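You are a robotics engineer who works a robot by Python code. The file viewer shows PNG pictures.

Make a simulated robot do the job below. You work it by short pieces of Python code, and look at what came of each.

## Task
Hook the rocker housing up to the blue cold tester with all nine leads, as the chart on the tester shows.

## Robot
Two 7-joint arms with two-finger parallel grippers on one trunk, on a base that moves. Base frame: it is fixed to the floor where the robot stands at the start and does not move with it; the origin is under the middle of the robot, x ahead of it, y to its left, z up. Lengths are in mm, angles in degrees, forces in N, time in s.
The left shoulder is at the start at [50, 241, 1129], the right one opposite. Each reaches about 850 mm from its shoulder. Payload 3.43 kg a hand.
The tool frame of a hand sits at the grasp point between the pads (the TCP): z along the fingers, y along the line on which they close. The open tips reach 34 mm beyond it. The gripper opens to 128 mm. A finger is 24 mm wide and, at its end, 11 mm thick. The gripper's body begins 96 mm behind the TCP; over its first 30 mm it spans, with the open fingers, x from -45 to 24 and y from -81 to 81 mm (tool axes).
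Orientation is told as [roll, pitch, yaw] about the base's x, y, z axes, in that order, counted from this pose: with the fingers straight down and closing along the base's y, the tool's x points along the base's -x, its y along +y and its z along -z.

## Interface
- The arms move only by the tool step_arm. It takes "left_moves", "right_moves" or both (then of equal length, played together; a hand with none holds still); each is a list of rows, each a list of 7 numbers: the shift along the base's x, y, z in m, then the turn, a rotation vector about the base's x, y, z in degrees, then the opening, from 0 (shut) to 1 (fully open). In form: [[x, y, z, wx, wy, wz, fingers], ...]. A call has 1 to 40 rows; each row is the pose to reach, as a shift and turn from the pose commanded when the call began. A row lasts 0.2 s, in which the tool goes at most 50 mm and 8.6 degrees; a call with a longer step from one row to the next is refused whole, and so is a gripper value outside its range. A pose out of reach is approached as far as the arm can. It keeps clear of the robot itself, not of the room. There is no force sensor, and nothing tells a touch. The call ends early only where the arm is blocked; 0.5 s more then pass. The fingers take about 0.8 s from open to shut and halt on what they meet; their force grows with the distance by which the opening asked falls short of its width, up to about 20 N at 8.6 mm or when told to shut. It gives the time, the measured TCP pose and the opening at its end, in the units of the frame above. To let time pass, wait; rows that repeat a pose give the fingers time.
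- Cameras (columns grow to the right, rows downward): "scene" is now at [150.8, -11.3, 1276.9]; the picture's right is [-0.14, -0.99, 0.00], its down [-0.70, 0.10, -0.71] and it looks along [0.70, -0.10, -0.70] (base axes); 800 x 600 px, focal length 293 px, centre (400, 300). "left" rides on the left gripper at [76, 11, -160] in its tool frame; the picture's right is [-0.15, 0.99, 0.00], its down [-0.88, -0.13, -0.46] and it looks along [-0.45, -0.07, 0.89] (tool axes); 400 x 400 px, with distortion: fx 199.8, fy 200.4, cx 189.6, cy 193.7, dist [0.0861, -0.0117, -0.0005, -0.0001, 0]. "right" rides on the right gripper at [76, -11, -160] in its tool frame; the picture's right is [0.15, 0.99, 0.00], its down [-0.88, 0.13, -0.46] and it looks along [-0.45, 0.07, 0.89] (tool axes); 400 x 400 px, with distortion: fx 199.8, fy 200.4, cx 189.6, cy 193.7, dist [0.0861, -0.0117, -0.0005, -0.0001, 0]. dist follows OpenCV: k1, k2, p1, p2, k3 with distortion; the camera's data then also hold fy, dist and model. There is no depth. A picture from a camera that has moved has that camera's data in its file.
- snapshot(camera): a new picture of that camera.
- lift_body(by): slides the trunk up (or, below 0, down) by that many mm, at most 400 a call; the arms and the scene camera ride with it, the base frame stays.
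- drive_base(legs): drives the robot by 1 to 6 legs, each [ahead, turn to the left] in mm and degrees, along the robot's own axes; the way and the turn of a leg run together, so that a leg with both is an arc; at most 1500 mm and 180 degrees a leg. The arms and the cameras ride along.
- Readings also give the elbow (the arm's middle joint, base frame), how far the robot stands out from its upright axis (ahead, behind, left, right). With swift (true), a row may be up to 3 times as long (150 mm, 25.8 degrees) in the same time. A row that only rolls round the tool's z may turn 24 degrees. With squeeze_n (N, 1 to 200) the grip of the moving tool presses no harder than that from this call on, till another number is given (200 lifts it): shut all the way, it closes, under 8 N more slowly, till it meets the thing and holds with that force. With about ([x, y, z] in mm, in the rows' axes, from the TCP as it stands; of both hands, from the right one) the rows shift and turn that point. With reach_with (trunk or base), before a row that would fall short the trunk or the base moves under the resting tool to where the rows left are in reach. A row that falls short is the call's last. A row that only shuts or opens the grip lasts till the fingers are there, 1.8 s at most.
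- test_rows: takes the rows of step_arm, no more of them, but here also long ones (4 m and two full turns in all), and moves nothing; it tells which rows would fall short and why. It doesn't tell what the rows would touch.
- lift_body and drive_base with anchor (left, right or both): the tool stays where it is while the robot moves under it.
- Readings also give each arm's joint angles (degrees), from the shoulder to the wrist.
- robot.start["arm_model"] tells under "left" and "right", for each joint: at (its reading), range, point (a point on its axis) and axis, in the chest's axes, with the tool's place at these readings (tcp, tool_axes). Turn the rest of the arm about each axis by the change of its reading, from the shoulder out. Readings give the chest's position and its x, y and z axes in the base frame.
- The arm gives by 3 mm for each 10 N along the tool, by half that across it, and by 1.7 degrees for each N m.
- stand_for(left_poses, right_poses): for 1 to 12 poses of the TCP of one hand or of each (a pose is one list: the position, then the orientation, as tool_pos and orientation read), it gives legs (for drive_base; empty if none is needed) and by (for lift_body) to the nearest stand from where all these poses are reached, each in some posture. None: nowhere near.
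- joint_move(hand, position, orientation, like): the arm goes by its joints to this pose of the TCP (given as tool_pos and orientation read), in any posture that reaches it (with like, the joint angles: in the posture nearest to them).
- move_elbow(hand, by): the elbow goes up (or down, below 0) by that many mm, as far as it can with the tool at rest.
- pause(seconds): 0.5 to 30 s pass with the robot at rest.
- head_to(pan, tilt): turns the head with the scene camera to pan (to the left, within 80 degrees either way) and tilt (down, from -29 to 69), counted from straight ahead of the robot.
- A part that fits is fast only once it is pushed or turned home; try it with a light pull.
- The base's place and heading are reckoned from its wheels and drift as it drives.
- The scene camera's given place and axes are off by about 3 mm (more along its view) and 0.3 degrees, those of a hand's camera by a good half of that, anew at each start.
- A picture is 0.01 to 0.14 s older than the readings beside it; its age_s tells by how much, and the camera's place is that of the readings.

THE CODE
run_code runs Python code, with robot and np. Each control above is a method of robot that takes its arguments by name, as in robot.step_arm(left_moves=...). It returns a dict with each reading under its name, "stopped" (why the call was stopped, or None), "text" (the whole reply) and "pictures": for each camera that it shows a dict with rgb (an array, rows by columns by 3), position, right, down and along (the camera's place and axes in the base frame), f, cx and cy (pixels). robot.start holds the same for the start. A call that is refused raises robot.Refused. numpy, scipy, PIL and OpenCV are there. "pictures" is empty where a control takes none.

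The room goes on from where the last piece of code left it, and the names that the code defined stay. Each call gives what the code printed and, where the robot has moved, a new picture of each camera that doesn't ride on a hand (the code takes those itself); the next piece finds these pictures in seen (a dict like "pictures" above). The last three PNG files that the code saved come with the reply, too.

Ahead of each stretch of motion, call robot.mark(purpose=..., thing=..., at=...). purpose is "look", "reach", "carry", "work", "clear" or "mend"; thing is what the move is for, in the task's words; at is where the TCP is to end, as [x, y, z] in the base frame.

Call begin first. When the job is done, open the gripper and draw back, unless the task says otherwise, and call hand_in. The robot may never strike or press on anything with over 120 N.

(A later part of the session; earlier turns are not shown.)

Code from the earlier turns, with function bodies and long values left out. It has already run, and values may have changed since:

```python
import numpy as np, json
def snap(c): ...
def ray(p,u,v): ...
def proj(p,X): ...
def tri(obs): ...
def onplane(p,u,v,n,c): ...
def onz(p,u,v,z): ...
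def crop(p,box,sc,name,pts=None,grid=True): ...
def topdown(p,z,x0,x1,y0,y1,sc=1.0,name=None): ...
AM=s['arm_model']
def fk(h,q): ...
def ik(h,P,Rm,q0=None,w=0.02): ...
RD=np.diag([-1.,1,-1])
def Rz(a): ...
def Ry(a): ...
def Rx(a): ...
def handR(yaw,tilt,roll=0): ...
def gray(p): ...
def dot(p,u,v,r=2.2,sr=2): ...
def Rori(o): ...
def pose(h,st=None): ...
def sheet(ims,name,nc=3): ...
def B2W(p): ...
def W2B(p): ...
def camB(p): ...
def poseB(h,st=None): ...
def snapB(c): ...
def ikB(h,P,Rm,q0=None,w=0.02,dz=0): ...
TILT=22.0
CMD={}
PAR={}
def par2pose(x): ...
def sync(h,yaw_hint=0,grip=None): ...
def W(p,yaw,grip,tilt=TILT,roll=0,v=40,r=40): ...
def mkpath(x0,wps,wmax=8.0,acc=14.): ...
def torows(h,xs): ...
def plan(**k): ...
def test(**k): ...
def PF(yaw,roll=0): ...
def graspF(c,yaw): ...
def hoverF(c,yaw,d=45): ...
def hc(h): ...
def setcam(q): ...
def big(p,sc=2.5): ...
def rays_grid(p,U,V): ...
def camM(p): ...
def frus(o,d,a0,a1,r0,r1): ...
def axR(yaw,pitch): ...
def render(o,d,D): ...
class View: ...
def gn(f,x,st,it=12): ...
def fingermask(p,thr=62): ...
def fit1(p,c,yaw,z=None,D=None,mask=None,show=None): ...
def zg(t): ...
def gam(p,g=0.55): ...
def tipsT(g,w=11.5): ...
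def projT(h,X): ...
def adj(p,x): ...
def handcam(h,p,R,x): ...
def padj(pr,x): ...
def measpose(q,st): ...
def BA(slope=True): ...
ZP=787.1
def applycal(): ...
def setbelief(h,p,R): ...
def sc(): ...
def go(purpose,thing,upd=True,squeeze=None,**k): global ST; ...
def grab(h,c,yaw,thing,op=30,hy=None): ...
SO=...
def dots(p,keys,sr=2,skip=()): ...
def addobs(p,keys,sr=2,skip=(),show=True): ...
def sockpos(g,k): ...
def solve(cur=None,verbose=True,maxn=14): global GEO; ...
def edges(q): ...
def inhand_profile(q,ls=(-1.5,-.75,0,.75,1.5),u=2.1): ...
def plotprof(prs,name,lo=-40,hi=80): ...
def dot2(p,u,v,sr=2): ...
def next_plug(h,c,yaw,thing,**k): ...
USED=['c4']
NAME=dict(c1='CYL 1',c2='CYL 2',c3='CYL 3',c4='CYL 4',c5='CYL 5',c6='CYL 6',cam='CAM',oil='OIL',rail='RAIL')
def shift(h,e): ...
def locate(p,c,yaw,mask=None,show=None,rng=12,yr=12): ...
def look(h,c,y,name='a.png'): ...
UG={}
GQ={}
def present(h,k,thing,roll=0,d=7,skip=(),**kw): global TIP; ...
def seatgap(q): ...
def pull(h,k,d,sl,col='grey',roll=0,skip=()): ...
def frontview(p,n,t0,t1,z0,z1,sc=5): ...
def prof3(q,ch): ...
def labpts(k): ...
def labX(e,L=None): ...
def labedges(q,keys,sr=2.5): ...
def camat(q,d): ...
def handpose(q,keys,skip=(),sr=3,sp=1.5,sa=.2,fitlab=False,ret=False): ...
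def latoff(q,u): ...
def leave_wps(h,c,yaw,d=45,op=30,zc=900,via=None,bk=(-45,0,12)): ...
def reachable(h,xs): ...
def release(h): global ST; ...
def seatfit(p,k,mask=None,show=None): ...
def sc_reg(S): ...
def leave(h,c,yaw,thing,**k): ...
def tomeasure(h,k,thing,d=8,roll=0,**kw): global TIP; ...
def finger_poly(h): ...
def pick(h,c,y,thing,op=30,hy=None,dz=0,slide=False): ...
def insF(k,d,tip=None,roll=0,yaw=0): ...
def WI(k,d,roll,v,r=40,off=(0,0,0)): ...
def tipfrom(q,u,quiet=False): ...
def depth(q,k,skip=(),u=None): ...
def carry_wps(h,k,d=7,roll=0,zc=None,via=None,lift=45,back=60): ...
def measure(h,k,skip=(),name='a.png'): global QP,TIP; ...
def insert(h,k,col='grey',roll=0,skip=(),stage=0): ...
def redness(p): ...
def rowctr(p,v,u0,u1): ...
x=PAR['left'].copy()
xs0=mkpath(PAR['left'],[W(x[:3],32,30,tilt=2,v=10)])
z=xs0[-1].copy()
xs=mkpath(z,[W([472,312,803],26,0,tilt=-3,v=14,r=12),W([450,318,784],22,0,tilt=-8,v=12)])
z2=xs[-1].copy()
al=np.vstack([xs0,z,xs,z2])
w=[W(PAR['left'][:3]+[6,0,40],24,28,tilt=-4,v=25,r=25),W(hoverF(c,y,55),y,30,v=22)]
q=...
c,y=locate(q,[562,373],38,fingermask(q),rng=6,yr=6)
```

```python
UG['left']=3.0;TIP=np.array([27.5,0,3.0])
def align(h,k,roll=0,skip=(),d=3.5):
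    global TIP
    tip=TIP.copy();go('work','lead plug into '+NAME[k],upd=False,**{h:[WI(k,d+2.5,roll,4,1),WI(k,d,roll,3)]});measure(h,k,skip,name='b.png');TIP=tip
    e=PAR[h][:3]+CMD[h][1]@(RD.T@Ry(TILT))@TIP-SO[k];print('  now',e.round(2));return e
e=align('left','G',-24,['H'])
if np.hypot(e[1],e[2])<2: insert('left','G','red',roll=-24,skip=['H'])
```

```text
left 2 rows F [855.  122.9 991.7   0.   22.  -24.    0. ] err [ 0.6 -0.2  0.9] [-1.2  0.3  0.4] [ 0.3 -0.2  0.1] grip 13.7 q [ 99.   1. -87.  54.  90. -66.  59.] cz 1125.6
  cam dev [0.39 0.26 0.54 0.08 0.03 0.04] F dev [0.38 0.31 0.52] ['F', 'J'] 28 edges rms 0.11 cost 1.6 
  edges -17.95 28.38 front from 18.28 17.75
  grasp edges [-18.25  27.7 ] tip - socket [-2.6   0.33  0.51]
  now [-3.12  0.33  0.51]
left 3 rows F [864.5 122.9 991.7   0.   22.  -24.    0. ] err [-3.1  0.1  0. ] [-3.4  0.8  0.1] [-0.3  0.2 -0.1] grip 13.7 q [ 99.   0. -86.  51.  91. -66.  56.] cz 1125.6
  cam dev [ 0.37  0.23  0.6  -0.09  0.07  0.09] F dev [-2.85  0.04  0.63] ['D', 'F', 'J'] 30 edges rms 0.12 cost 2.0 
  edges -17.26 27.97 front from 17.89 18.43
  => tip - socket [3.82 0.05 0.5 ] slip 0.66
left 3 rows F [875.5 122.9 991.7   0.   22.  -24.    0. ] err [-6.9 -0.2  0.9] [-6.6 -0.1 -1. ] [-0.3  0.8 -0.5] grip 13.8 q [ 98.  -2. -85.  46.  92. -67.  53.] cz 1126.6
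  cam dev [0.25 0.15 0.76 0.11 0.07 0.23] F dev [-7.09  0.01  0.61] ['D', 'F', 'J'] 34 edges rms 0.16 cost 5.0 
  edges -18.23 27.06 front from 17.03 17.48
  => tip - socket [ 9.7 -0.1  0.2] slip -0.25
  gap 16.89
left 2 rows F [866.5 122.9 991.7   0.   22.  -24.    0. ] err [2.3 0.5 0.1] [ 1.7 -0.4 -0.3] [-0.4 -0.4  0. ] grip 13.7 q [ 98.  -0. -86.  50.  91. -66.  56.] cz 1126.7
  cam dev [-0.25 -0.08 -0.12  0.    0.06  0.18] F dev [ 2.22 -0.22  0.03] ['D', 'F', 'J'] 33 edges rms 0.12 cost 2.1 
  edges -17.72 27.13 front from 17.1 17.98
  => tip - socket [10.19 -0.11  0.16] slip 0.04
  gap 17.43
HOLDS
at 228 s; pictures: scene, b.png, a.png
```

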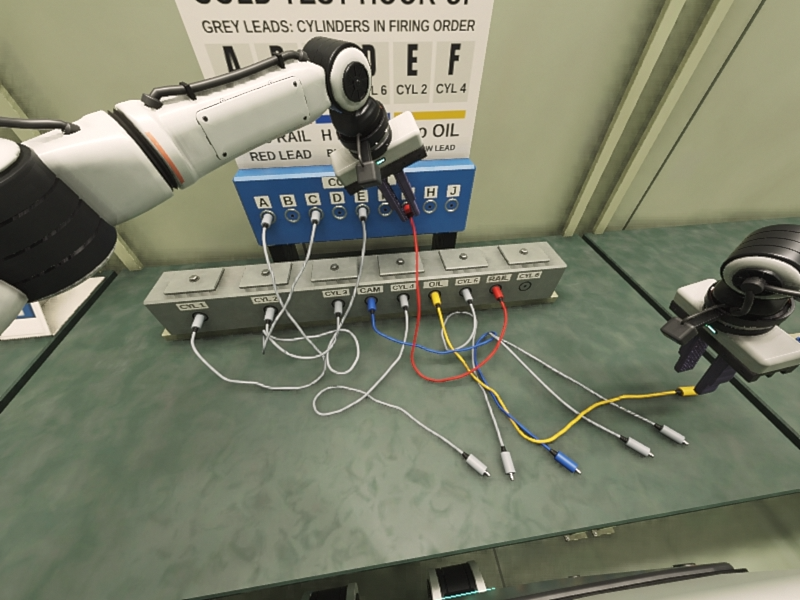

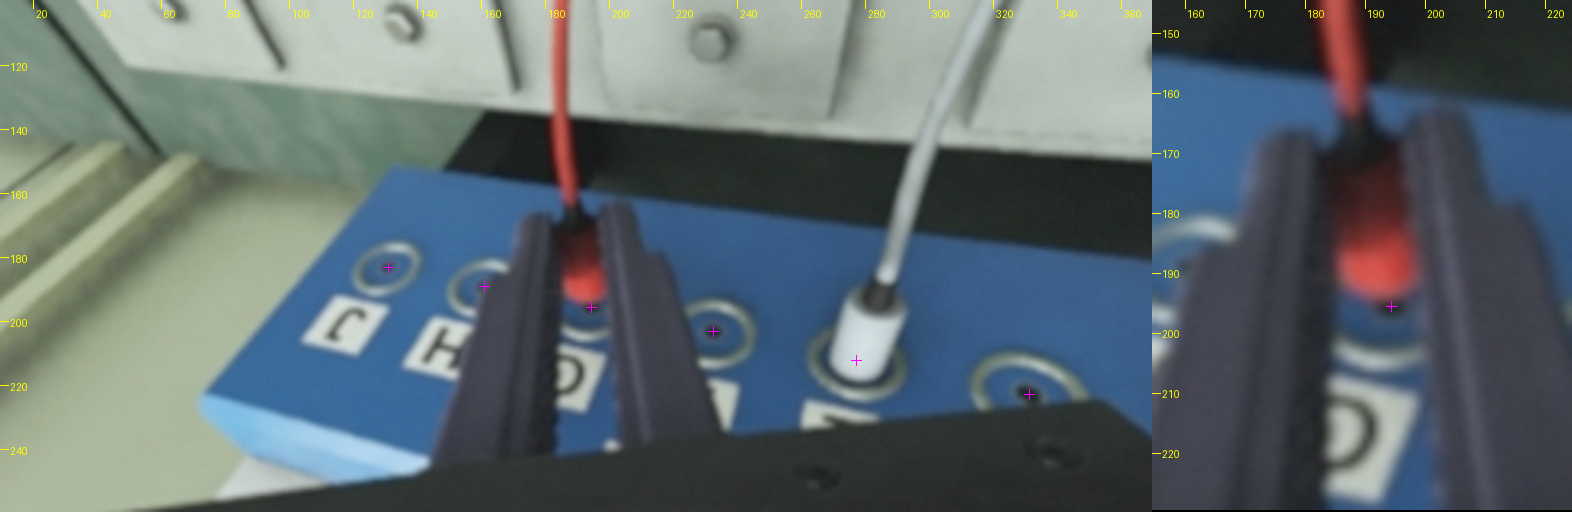

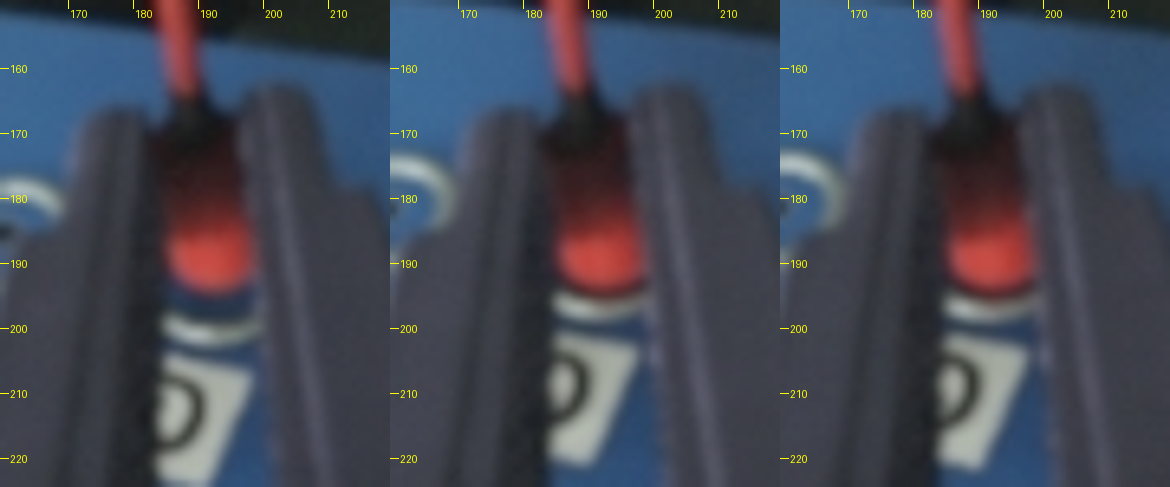

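```python
S=sc_reg(sc());c1_,y1_=locate(S,[477,77],-137,rng=6);c2_,y2_=locate(S,[477,29],-184,rng=6)
for c,y in((c1_,y1_),(c2_,y2_)):
    xs=leave_wps('left',c,y,bk=(-50,25,5),via=[620,130,960]);xs=np.vstack([xs,mkpath(xs[-1],[W(graspF(c,y),y,30)])]);print(reachable('left',xs))
    Rm=handR(y,TILT);q_=np.array(AM['left']['at'])
    for f in(.3,.6,1): q_,e=ikB('left',graspF(c,y)-34*Rm[:,2],handR(y*f,TILT),q_)
    print(q_.round(),e)
crop(S,(380,290,720,490),5,'a.png');
```

```text
plug scene [480.8  77.8 787.1] -139.1 e 6.9
 plug scene [476.4  30.4 787.1] -184.5 e 6.7
True
[ 80.  -0. -97.  93.  96. -68. -49.] 0.022345914753517434
left hand would fall short: row 25, 26, 27, 28, 29, 30, 31, 32 (row 25: the arm would meet the robot's body; short by 14.0 mm and 6.0 degrees; no clear posture reaches the last pose from here; it does with the tool turned by [-13.0, -6.0, 4.0] degrees about the base axes; with reach_with the robot looks for a place from which the rows are in reach)
False
[  74.  -20.  -90.   65.   95.  -89. -100.] 14.360239232424913
at 228 s; pictures: scene, a.png
```

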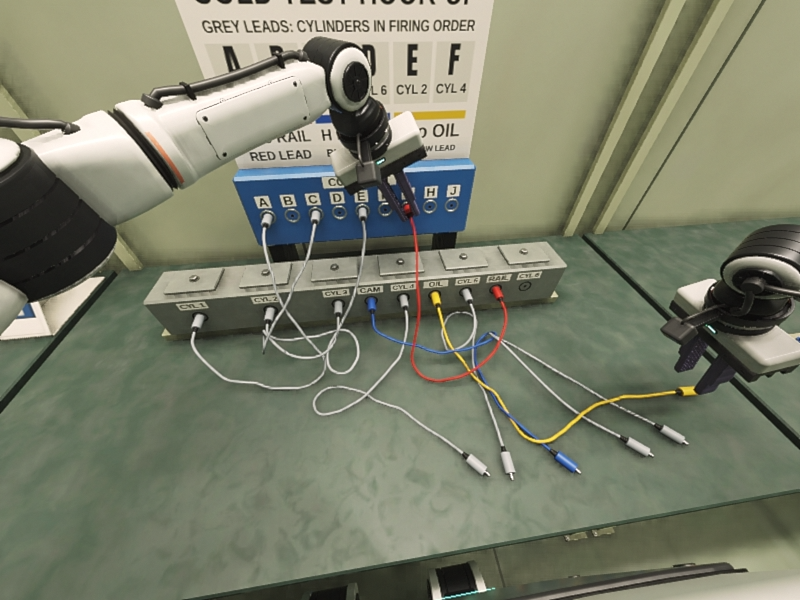

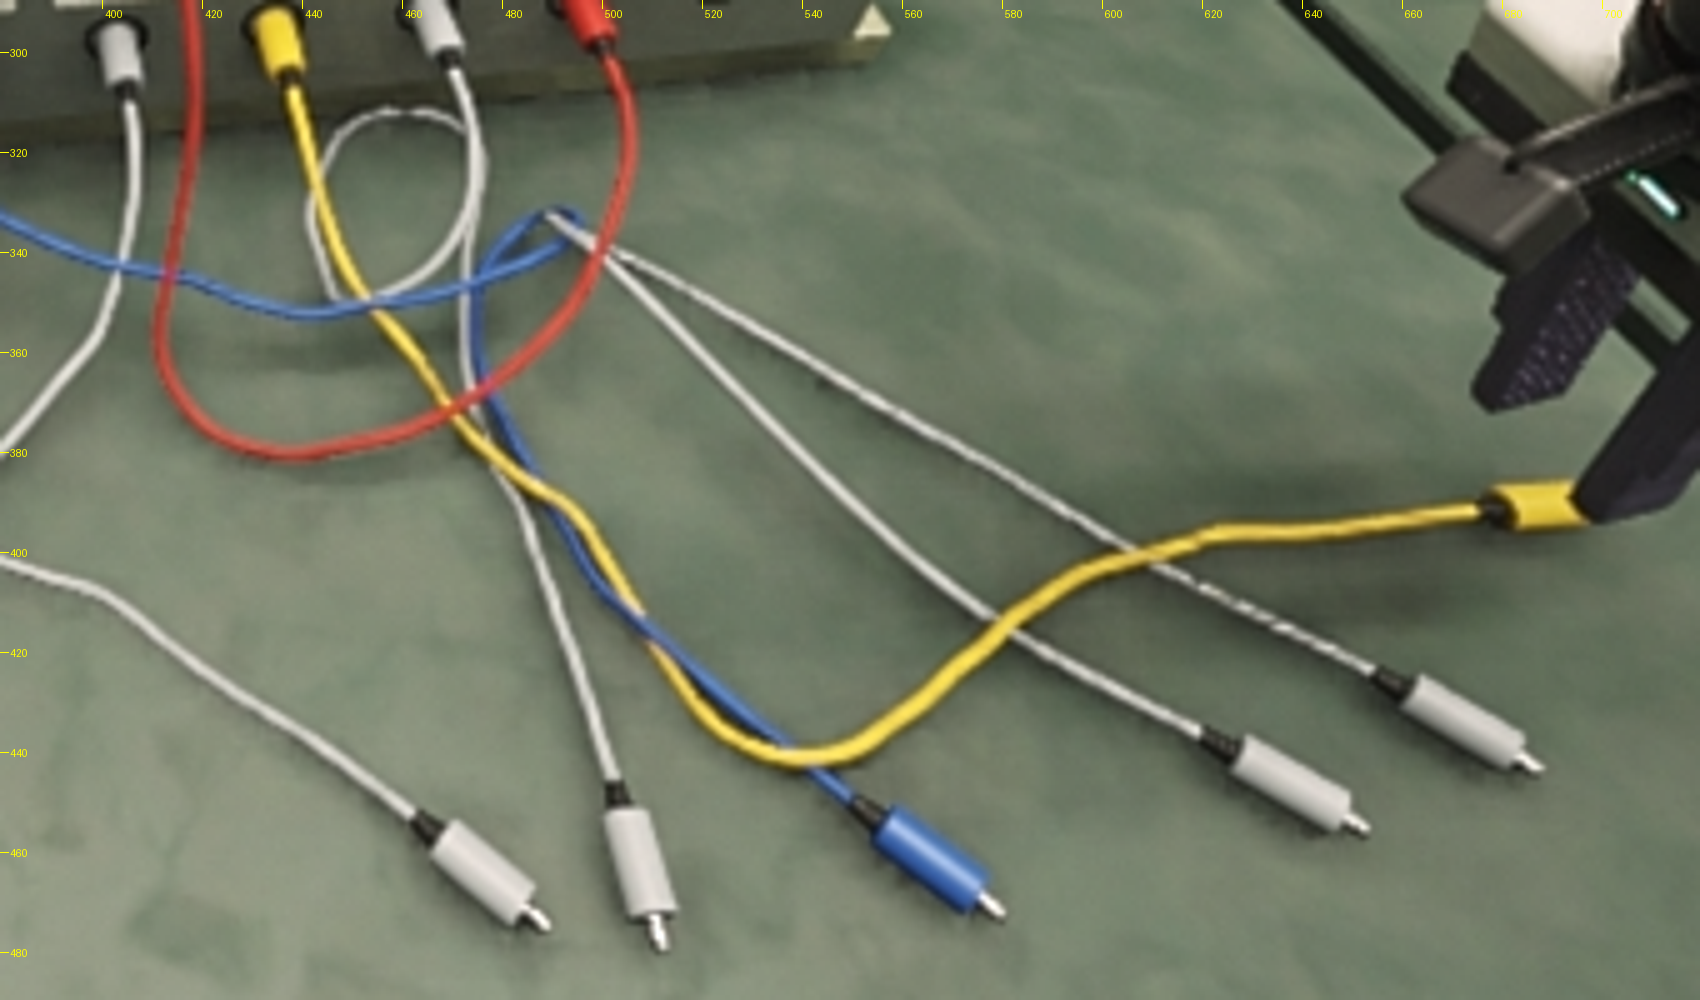

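```python
if leave('left',c1_,y1_,'CYL 4 lead free plug',bk=(-50,25,5),via=[620,130,960]): c,y=look('left',c1_,y1_)
```

```text
left 22 rows F [ 495.    90.1  825.5 -139.1   22.     0.    30. ] err [-3.8 -0.3  0.6] [-2.4  2.4 -1. ] [ 0.1  0.1 -0.2] grip 29.5 q [ 81.   2. -90.  95.  97. -76. -49.] cz 1125.6
 plug left [481.4  77.7 787.1] -139.0 e 3.4
 plug scene [480.7  77.5 787.1] -140.7 e 9.2
at 233 s; pictures: scene, a.png
```

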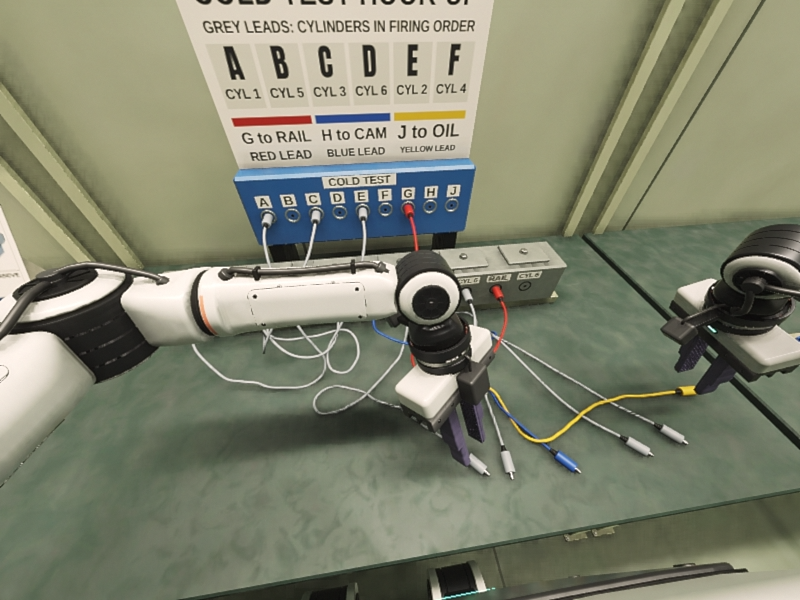

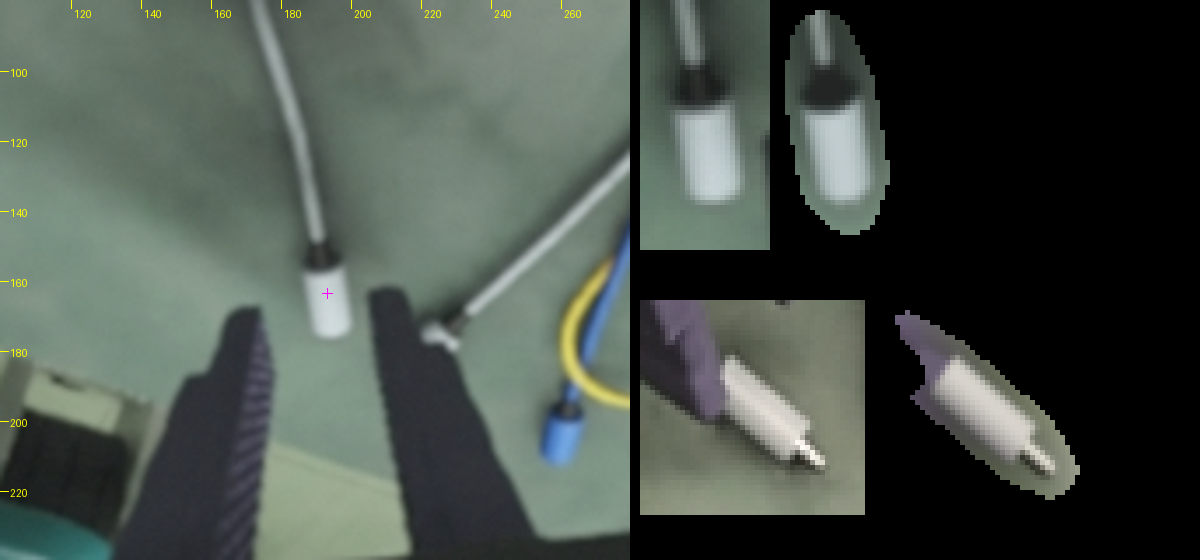

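```python
import inspect
print(PAR,c,y)
S=sc()
from PIL import Image
Image.fromarray(S['rgb']).resize((1600,1200)).save('s.png')
Image.fromarray(hc('left')['rgb']).resize((1000,1000)).save('l.png')
```

```text
{'left': array([ 492.607,   90.988,  825.368, -139.19 ,   22.   ,   -0.113,   30.   ]), 'right': array([ 546.408, -309.8  ,  834.357,  -91.495,   21.819,   -0.283,   30.   ])} [481.359  77.75  787.1  ] -138.98596185074283
at 233 s; pictures: s.png, l.png
```

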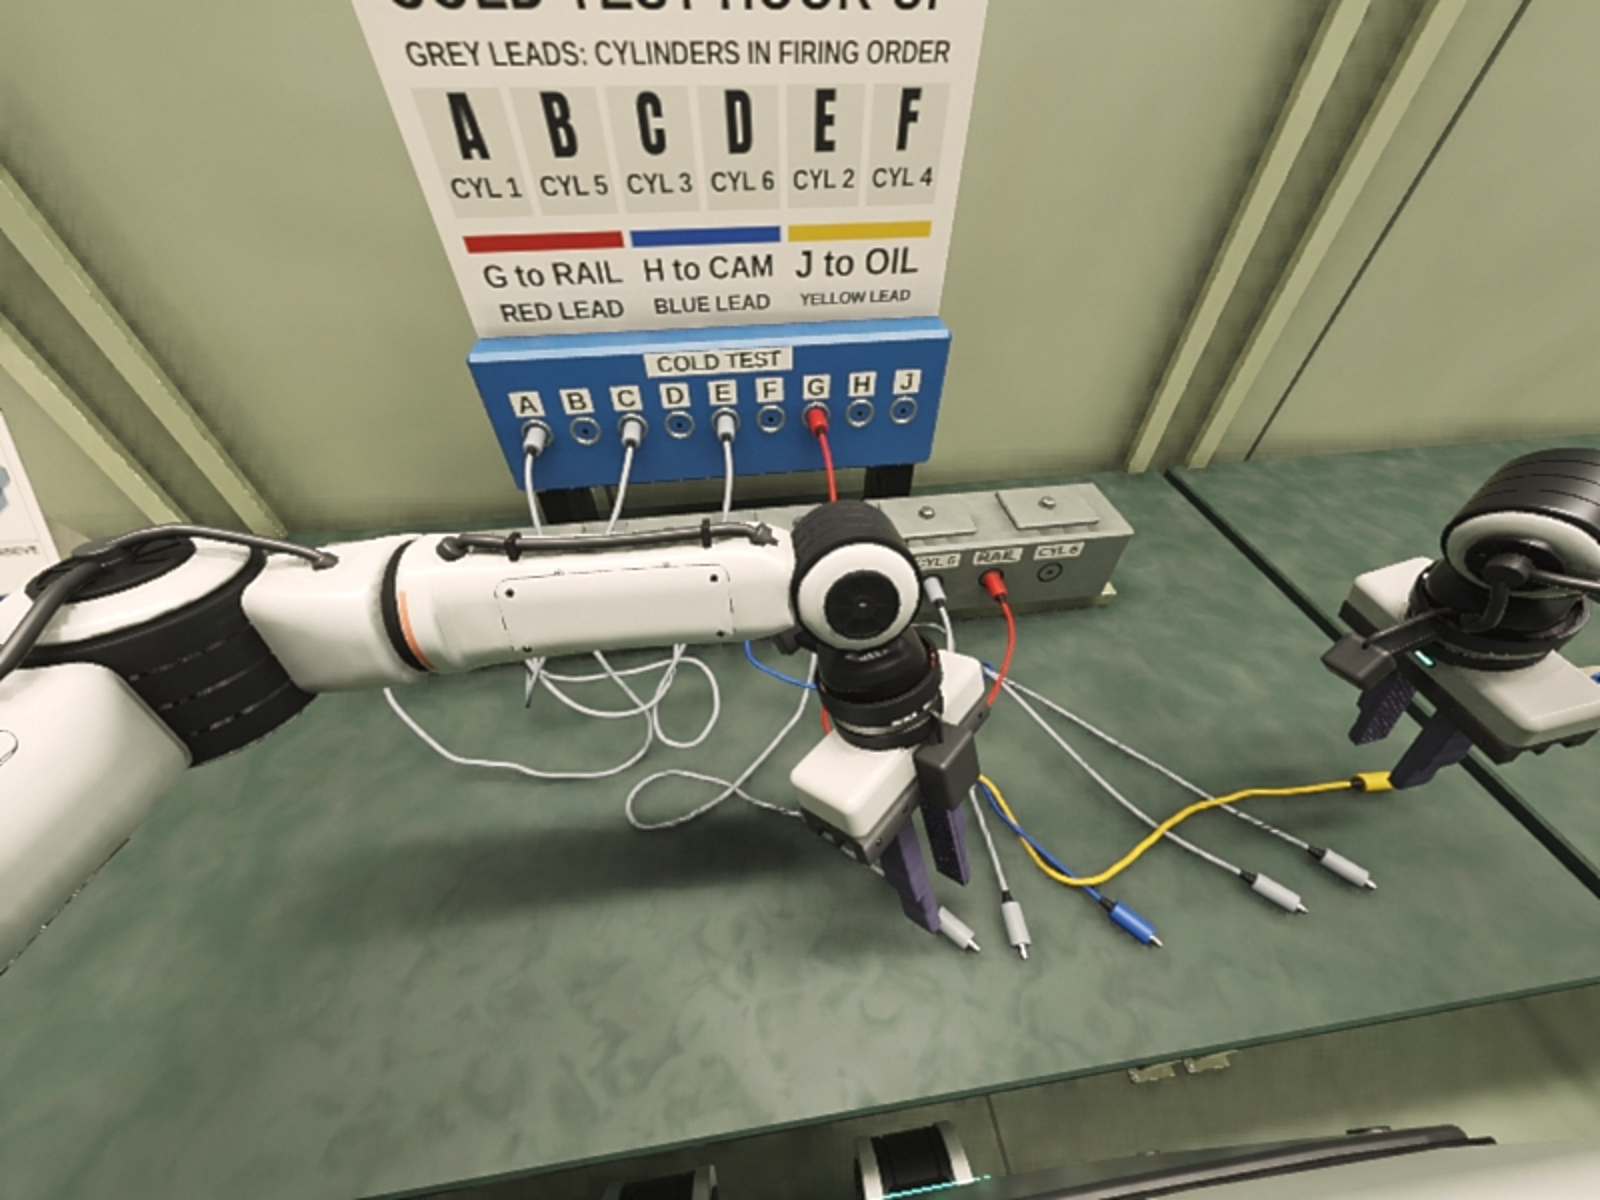

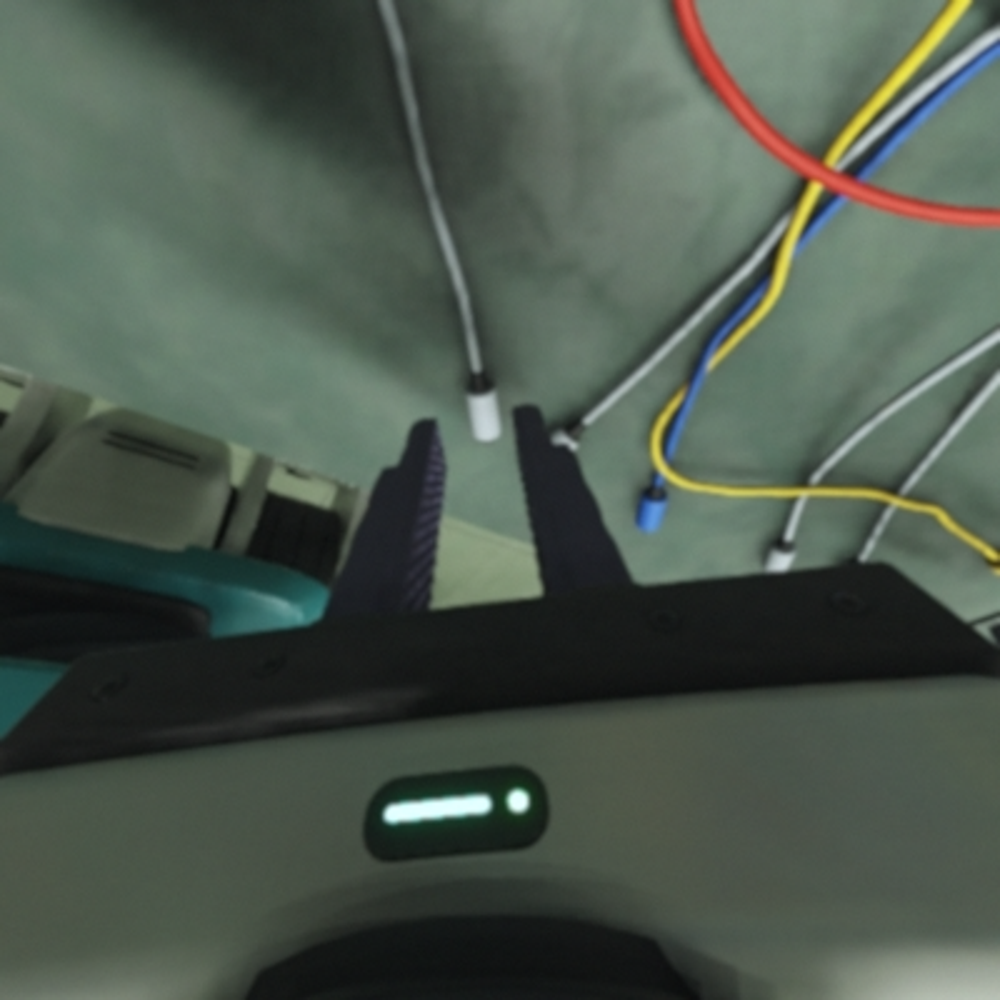

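```python
DT=0
ok=pick('left',c,y,'CYL 4 lead free plug',op=28);print(ok,edges(GQ['left']))
crop(gam(GQ['left'],.8),(140,120,240,230),8,'a.png')
```

```text
left 5 rows F [ 482.9   79.1  783.8 -139.    22.     0.     0. ] err [-0.5 -0.2  1.3] [-0.3  0.5 -0.1] [0.2 0.2 0.2] grip 13.6 q [ 77.  -0. -94.  93.  93. -72. -49.] cz 1128.1
  edges -20.62 24.41 front from 14.74 15.29
  u 2.81 front planned 16.01 seen 15.01 -> u 2.51
True [-20.62  24.41]
at 235 s; pictures: scene, a.png
```

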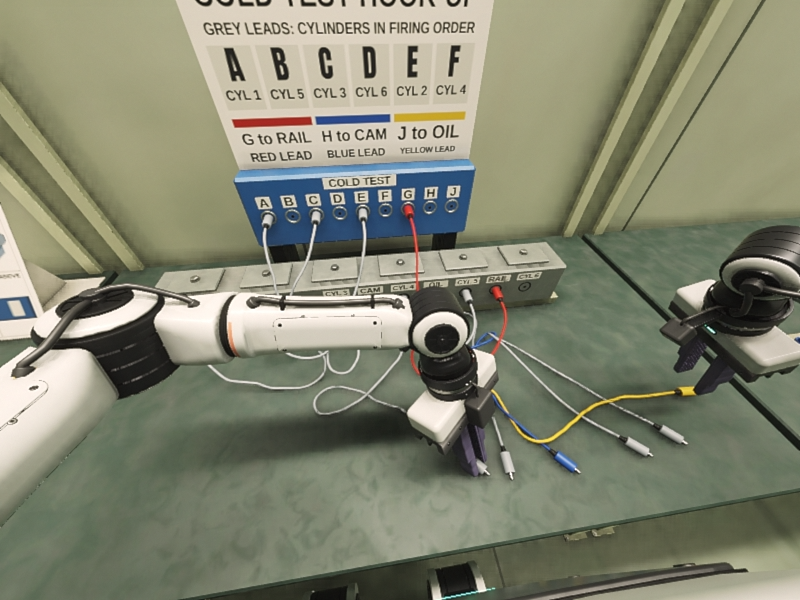

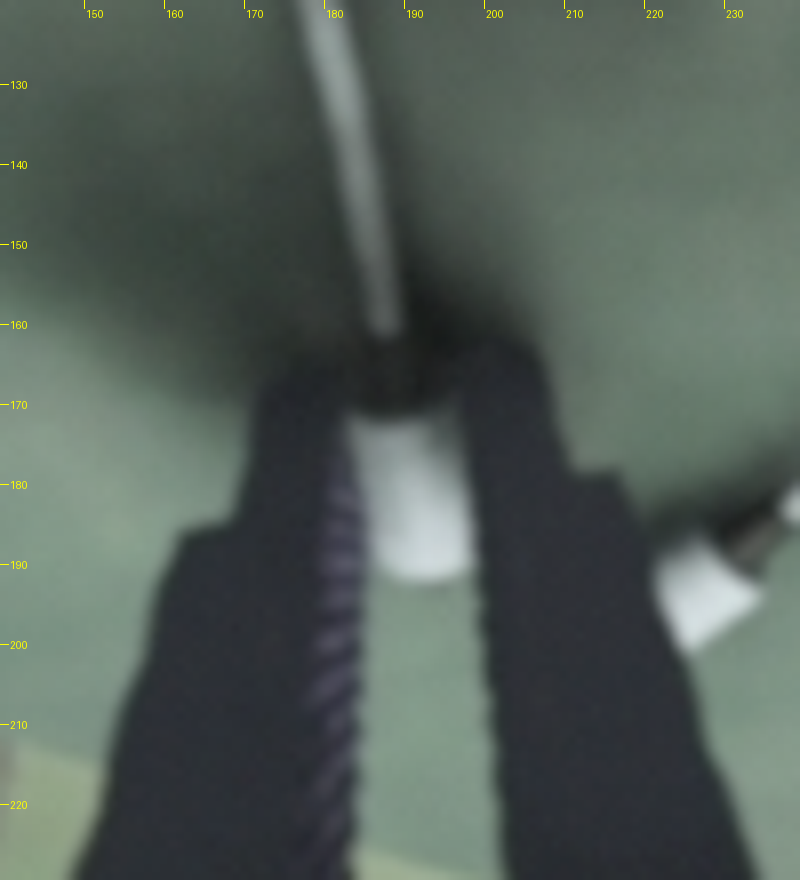

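```python
ok=tomeasure('left','F','CYL 4 lead plug to socket F',d=8,lift=100,via=[[640,170,1010]],roll=-18,back=45)
if ok: measure('left','F',skip=[])
Image.fromarray(sc()['rgb']).resize((1600,1200)).save('s.png')
```

```text
left 27 rows F [852.6 167.4 992.    0.   22.  -18.    0. ] err [ 0.2 -0.2  1.1] [0.8 1.1 0.3] [-0.1  0.2 -0.1] grip 13.7 q [101.   5. -88.  58.  90. -71.  58.] cz 1126.9
  cam dev [ 0.34  0.07 -0.15  0.02  0.11  0.17] F dev [ 0.31  0.12 -0.18] ['B', 'D', 'F', 'H', 'J'] 46 edges rms 0.13 cost 5.2 
  edges -20.6 24.6 front from 15.26 15.56
  grasp edges [-20.62  24.41] tip - socket [-7.27  0.45  0.23]
at 241 s; pictures: scene, a.png, s.png
```

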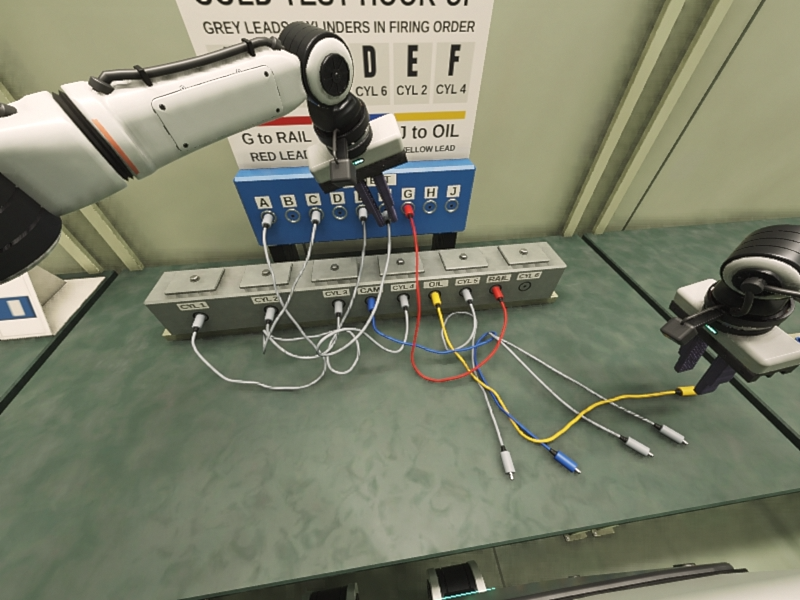

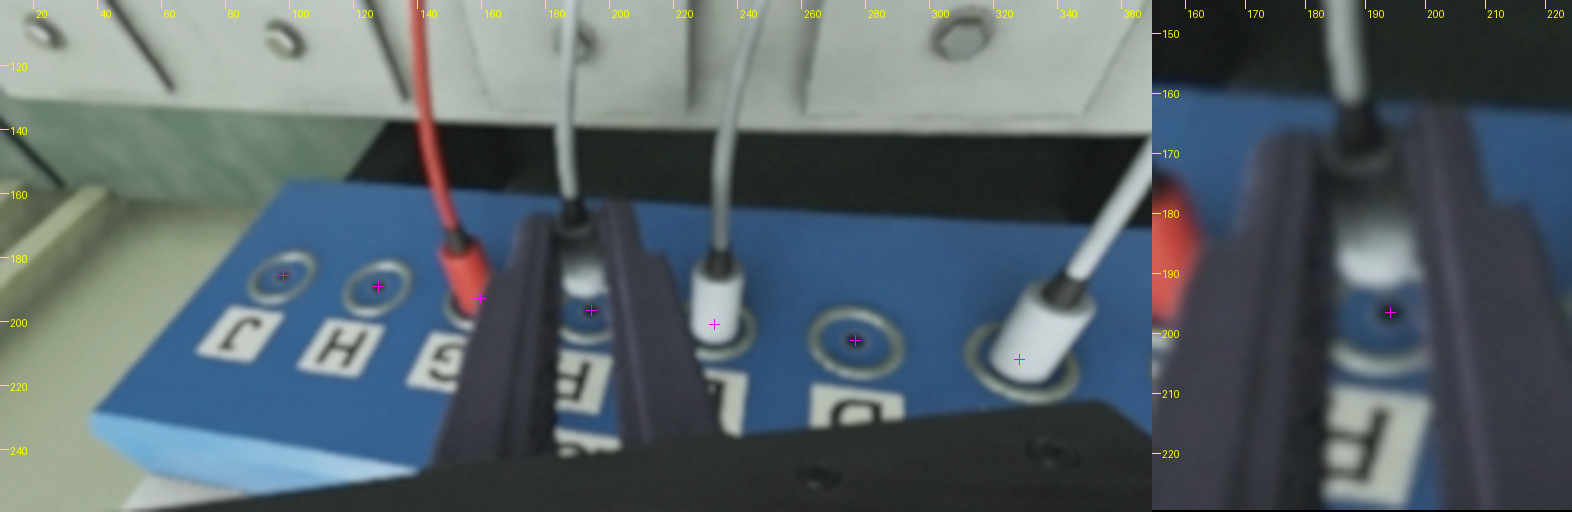

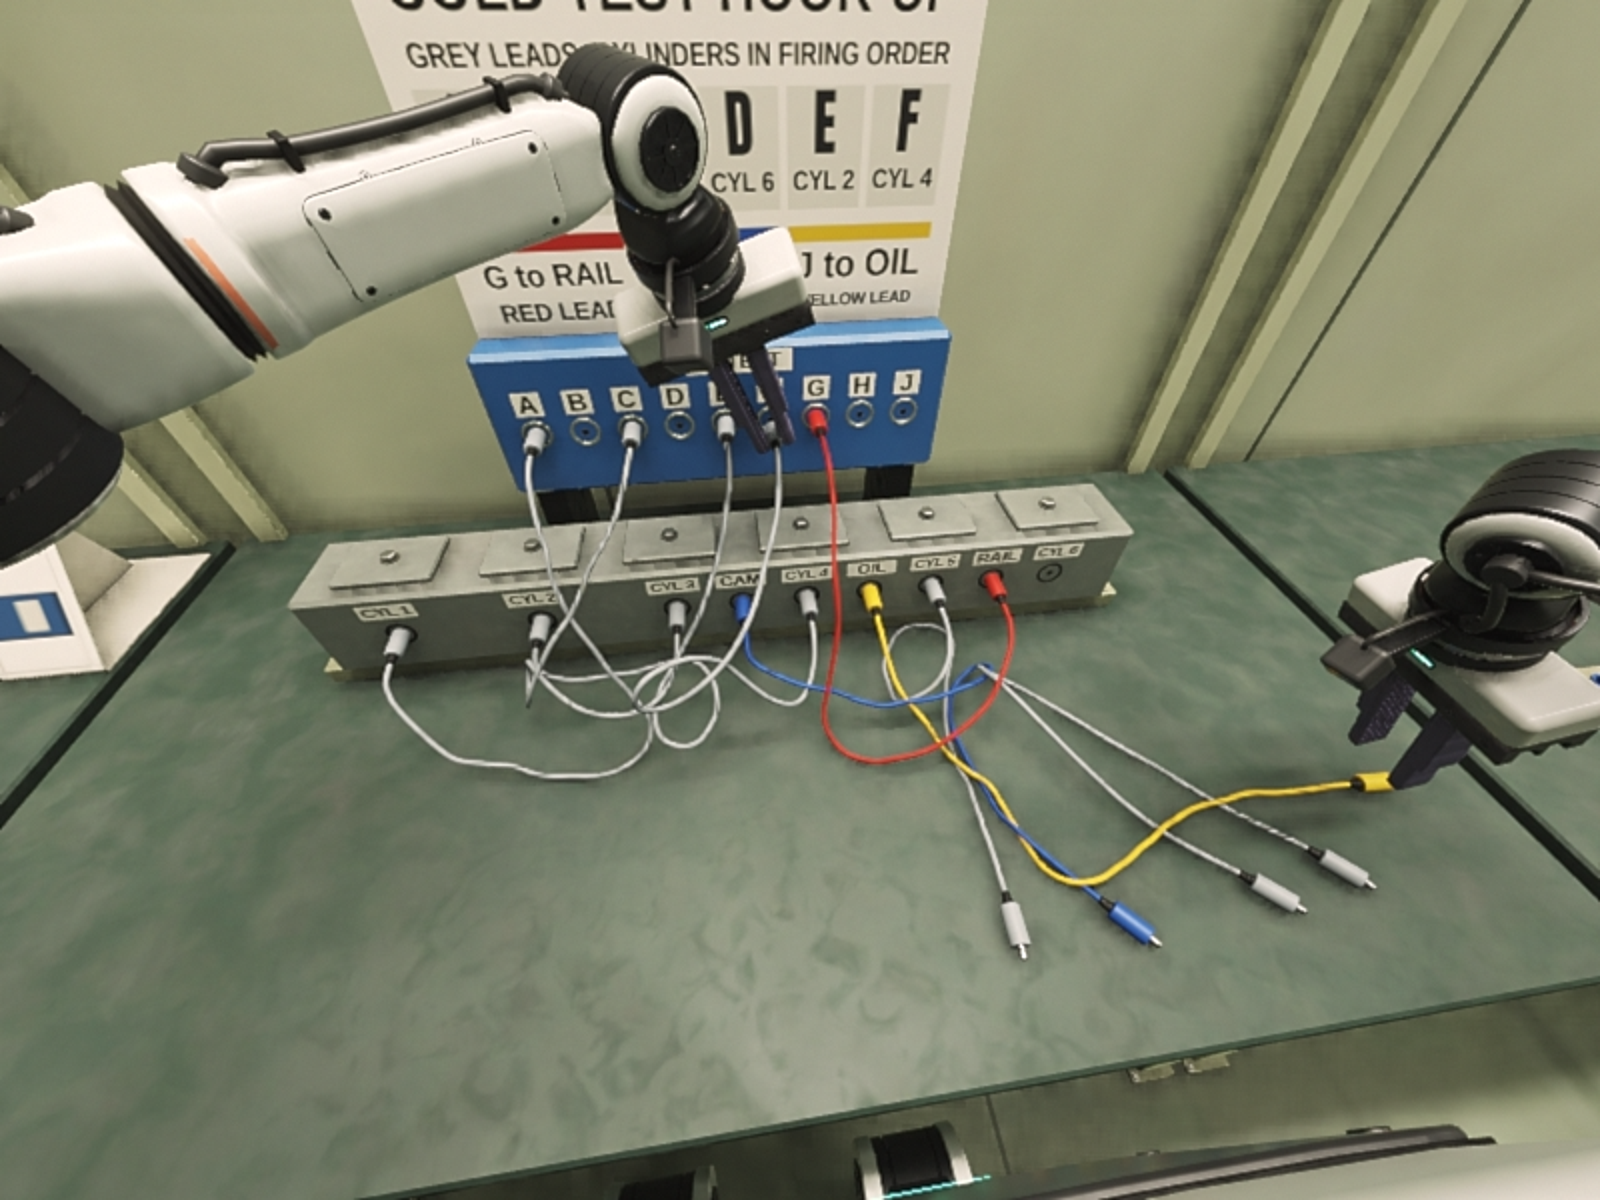

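```python
ok=insert('left','F',roll=-18);print(ok,USED)
S=sc_reg(sc())
crop(S,(380,260,720,500),5,'s.png')
```

```text
left 4 rows F [866.5 167.4 992.    0.   22.  -18.    0. ] err [-1.6 -0.6 -0.1] [-1.8 -0.1  0.1] [ 0.2  0.1 -0. ] grip 13.6 q [100.   3. -88.  52.  90. -71.  54.] cz 1126.9
  cam dev [-1.53 -0.3  -0.15 -0.08  0.13  0.03] F dev [-1.66 -0.25 -0.22] ['D', 'H'] 54 edges rms 0.13 cost 6.5 
  edges -21.01 24.81 front from 15.46 15.15
  => tip - socket [ 4.25 -0.26 -0.32] slip -0.1
left 3 rows F [877.5 167.4 992.    0.   22.  -18.    0. ] err [-6.2  0.3  2.1] [-6.4 -1.1 -0.4] [ 0.3  0.9 -0.5] grip 13.6 q [100.   0. -87.  47.  91. -72.  51.] cz 1128.1
  cam dev [-0.19 -0.29 -1.49  0.01  0.2   0.3 ] F dev [-6.99 -0.18  0.29] ['D', 'H'] 61 edges rms 0.15 cost 9.3 
  edges -20.92 24.57 front from 15.23 15.24
  => tip - socket [ 9.88 -0.26 -0.19] slip -0.17
  gap 14.76
left 2 rows F [868.6 167.4 992.    0.   22.  -18.    0. ] err [ 2.3 -0.7  0.3] [1.2 0.4 0.4] [ 0.1 -0.4 -0. ] grip 13.6 q [100.   2. -88.  51.  90. -71.  54.] cz 1127.4
  cam dev [-0.23 -0.31 -0.14 -0.02  0.24  0.18] F dev [ 2.16 -0.24 -0.11] ['D', 'H', 'J'] 60 edges rms 0.11 cost 8.6 
  edges -20.67 24.63 front from 15.29 15.49
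  => tip - socket [10.18 -0.17 -0.02] slip -0.02
  gap 15.77
HOLDS
True ['c4', 'c5', 'oil', 'cam', 'c3', 'rail', 'c2', 'c1', 'A', 'E', 'C', 'G', 'F']
at 244 s; pictures: scene, a.png, s.png
```

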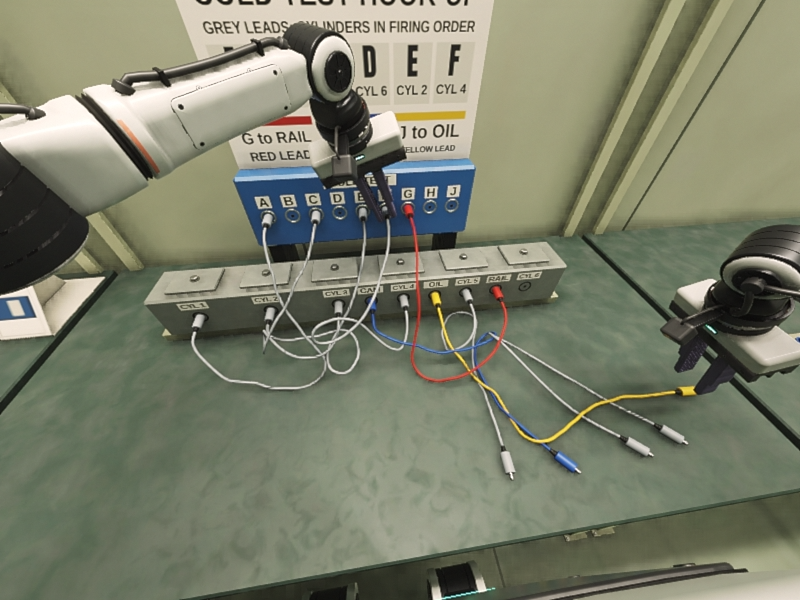

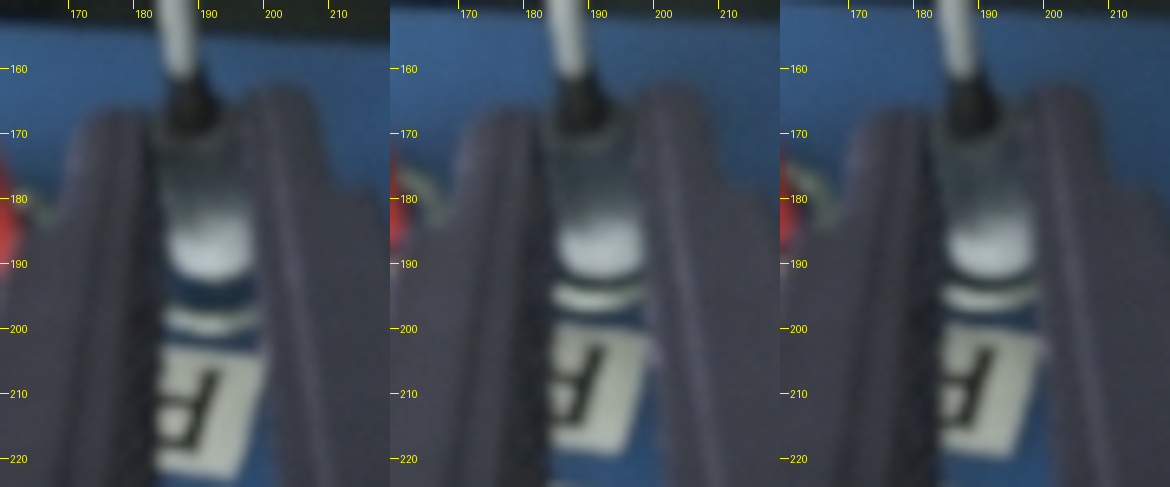

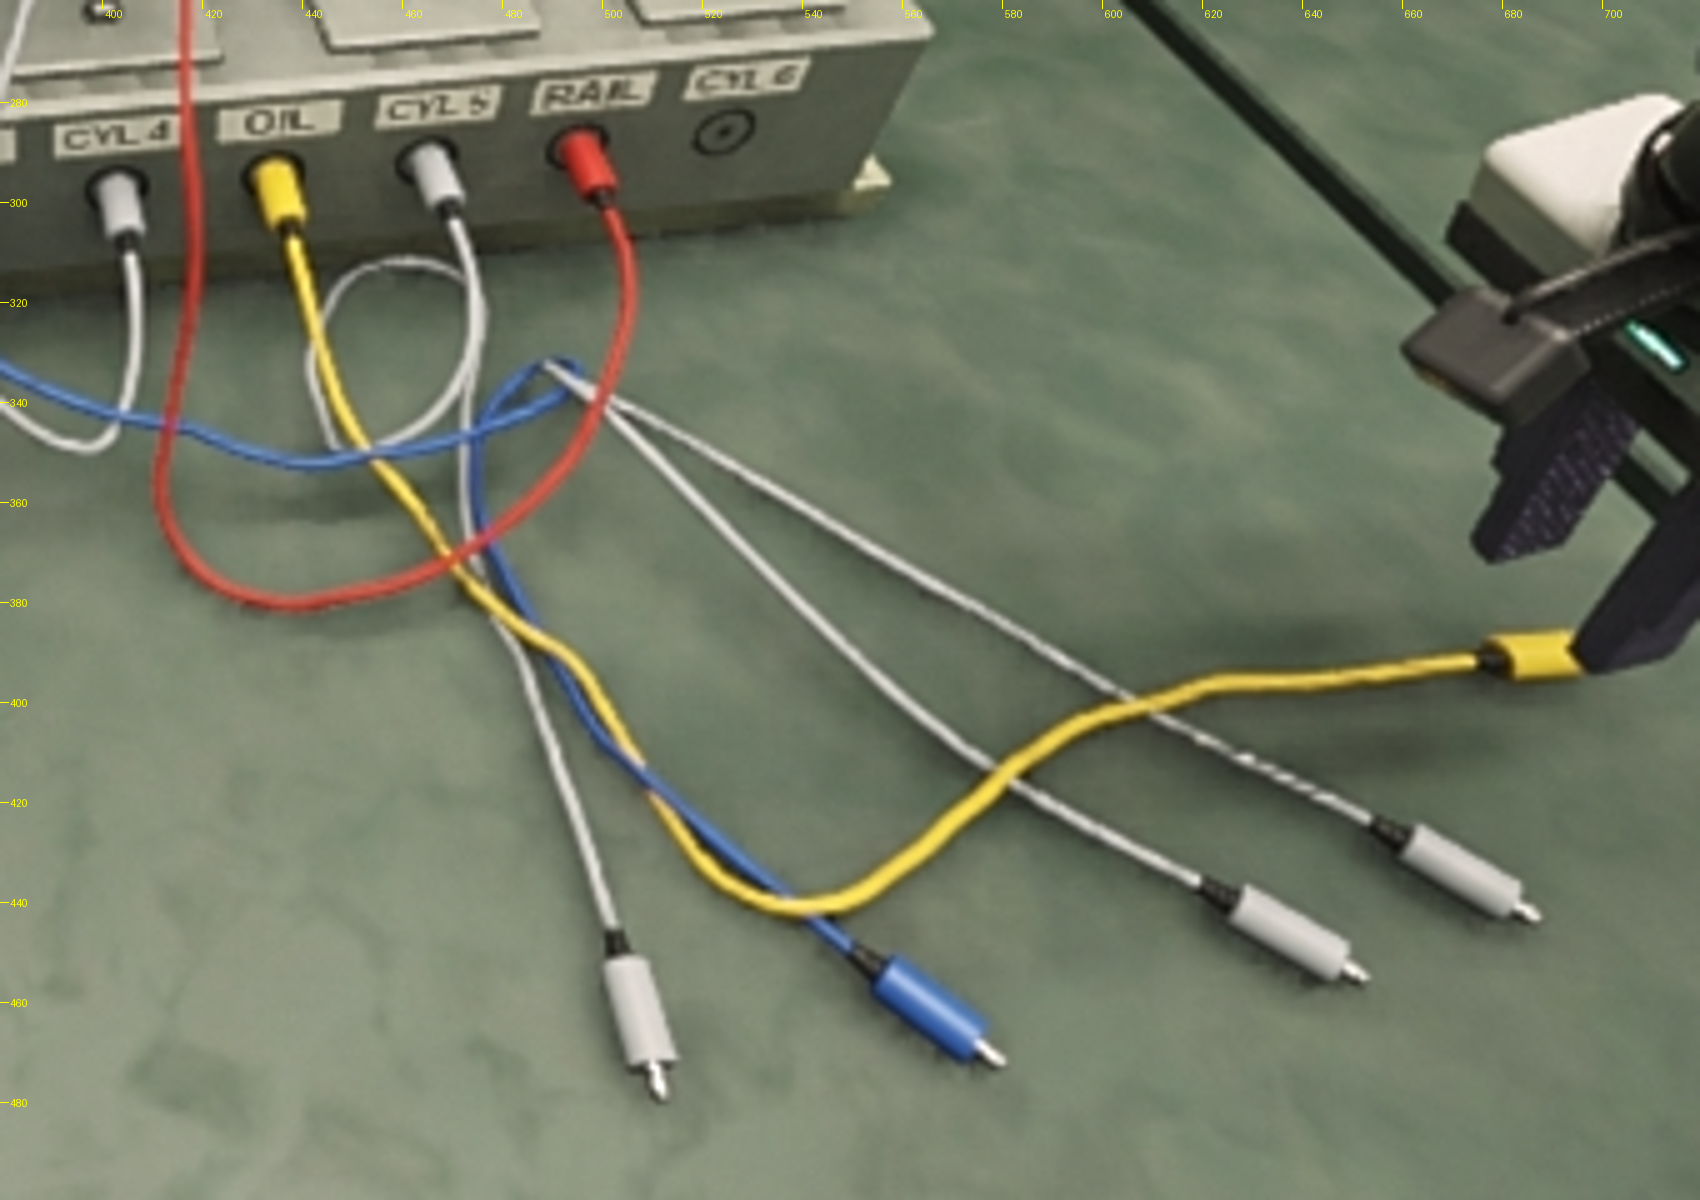

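```python
S=sc()
cB,yB=locate(S,[474,-62],-148,rng=12);print(cB,yB)
x=PAR['left'].copy();x[6]=28;R=handR(*x[3:6]);a=x[:3]-38*R[:,2]
xl=mkpath(x,[W(a,0,28,roll=x[5],v=25,r=20),W(a+[-60,25,10],0,30,roll=x[5]*.8,r=60),W([540,660,980],0,40)])
xr=mkpath(PAR['right'],[W([520,-190,890],-120,30,r=80),W(hoverF(cB,yB,80),yB,30,r=25),W(hoverF(cB,yB),yB,30,v=20)])
print(len(xl),len(xr))
if reachable('left',xl) and reachable('right',xr):
    release('left')
    go('reach','blue lead free plug',right=xr,left=xl)
    c,y=look('right',cB,yB);print(c,y)
```

```text
plug scene [467.2 -56.6 787.1] -142.4 e 8.7
[467.219 -56.575 787.1  ] -142.42055281696477
18 11
right 18 rows F [ 482.2  -45.1  825.5 -142.4   22.     0.    30. ] err [-0.4  1.3  0.9] [-0.3 -0.   0.2] [-0.2 -0.   0.3] grip 29.5 q [  99.   53. -111.  126.  -81.   94.   34.] cz 1127.6
left 18 rows F [540. 660. 980.   0.  22.   0.  40.] err [ 0.1 -1.3  0.5] [ 0.1 -1.4 -1.2] [-0.  -0.2 -0.2] grip 39.4 q [115. 107. -86. 131.  94. -95.  24.] cz 1127.6
 plug right [467.2 -59.1 787.1] -141.8 e 8.1
 plug scene [467.8 -56.2 787.1] -142.8 e 7.8
[467.218 -59.093 787.1  ] -141.77676607824353
at 249 s; pictures: scene, a.png
```

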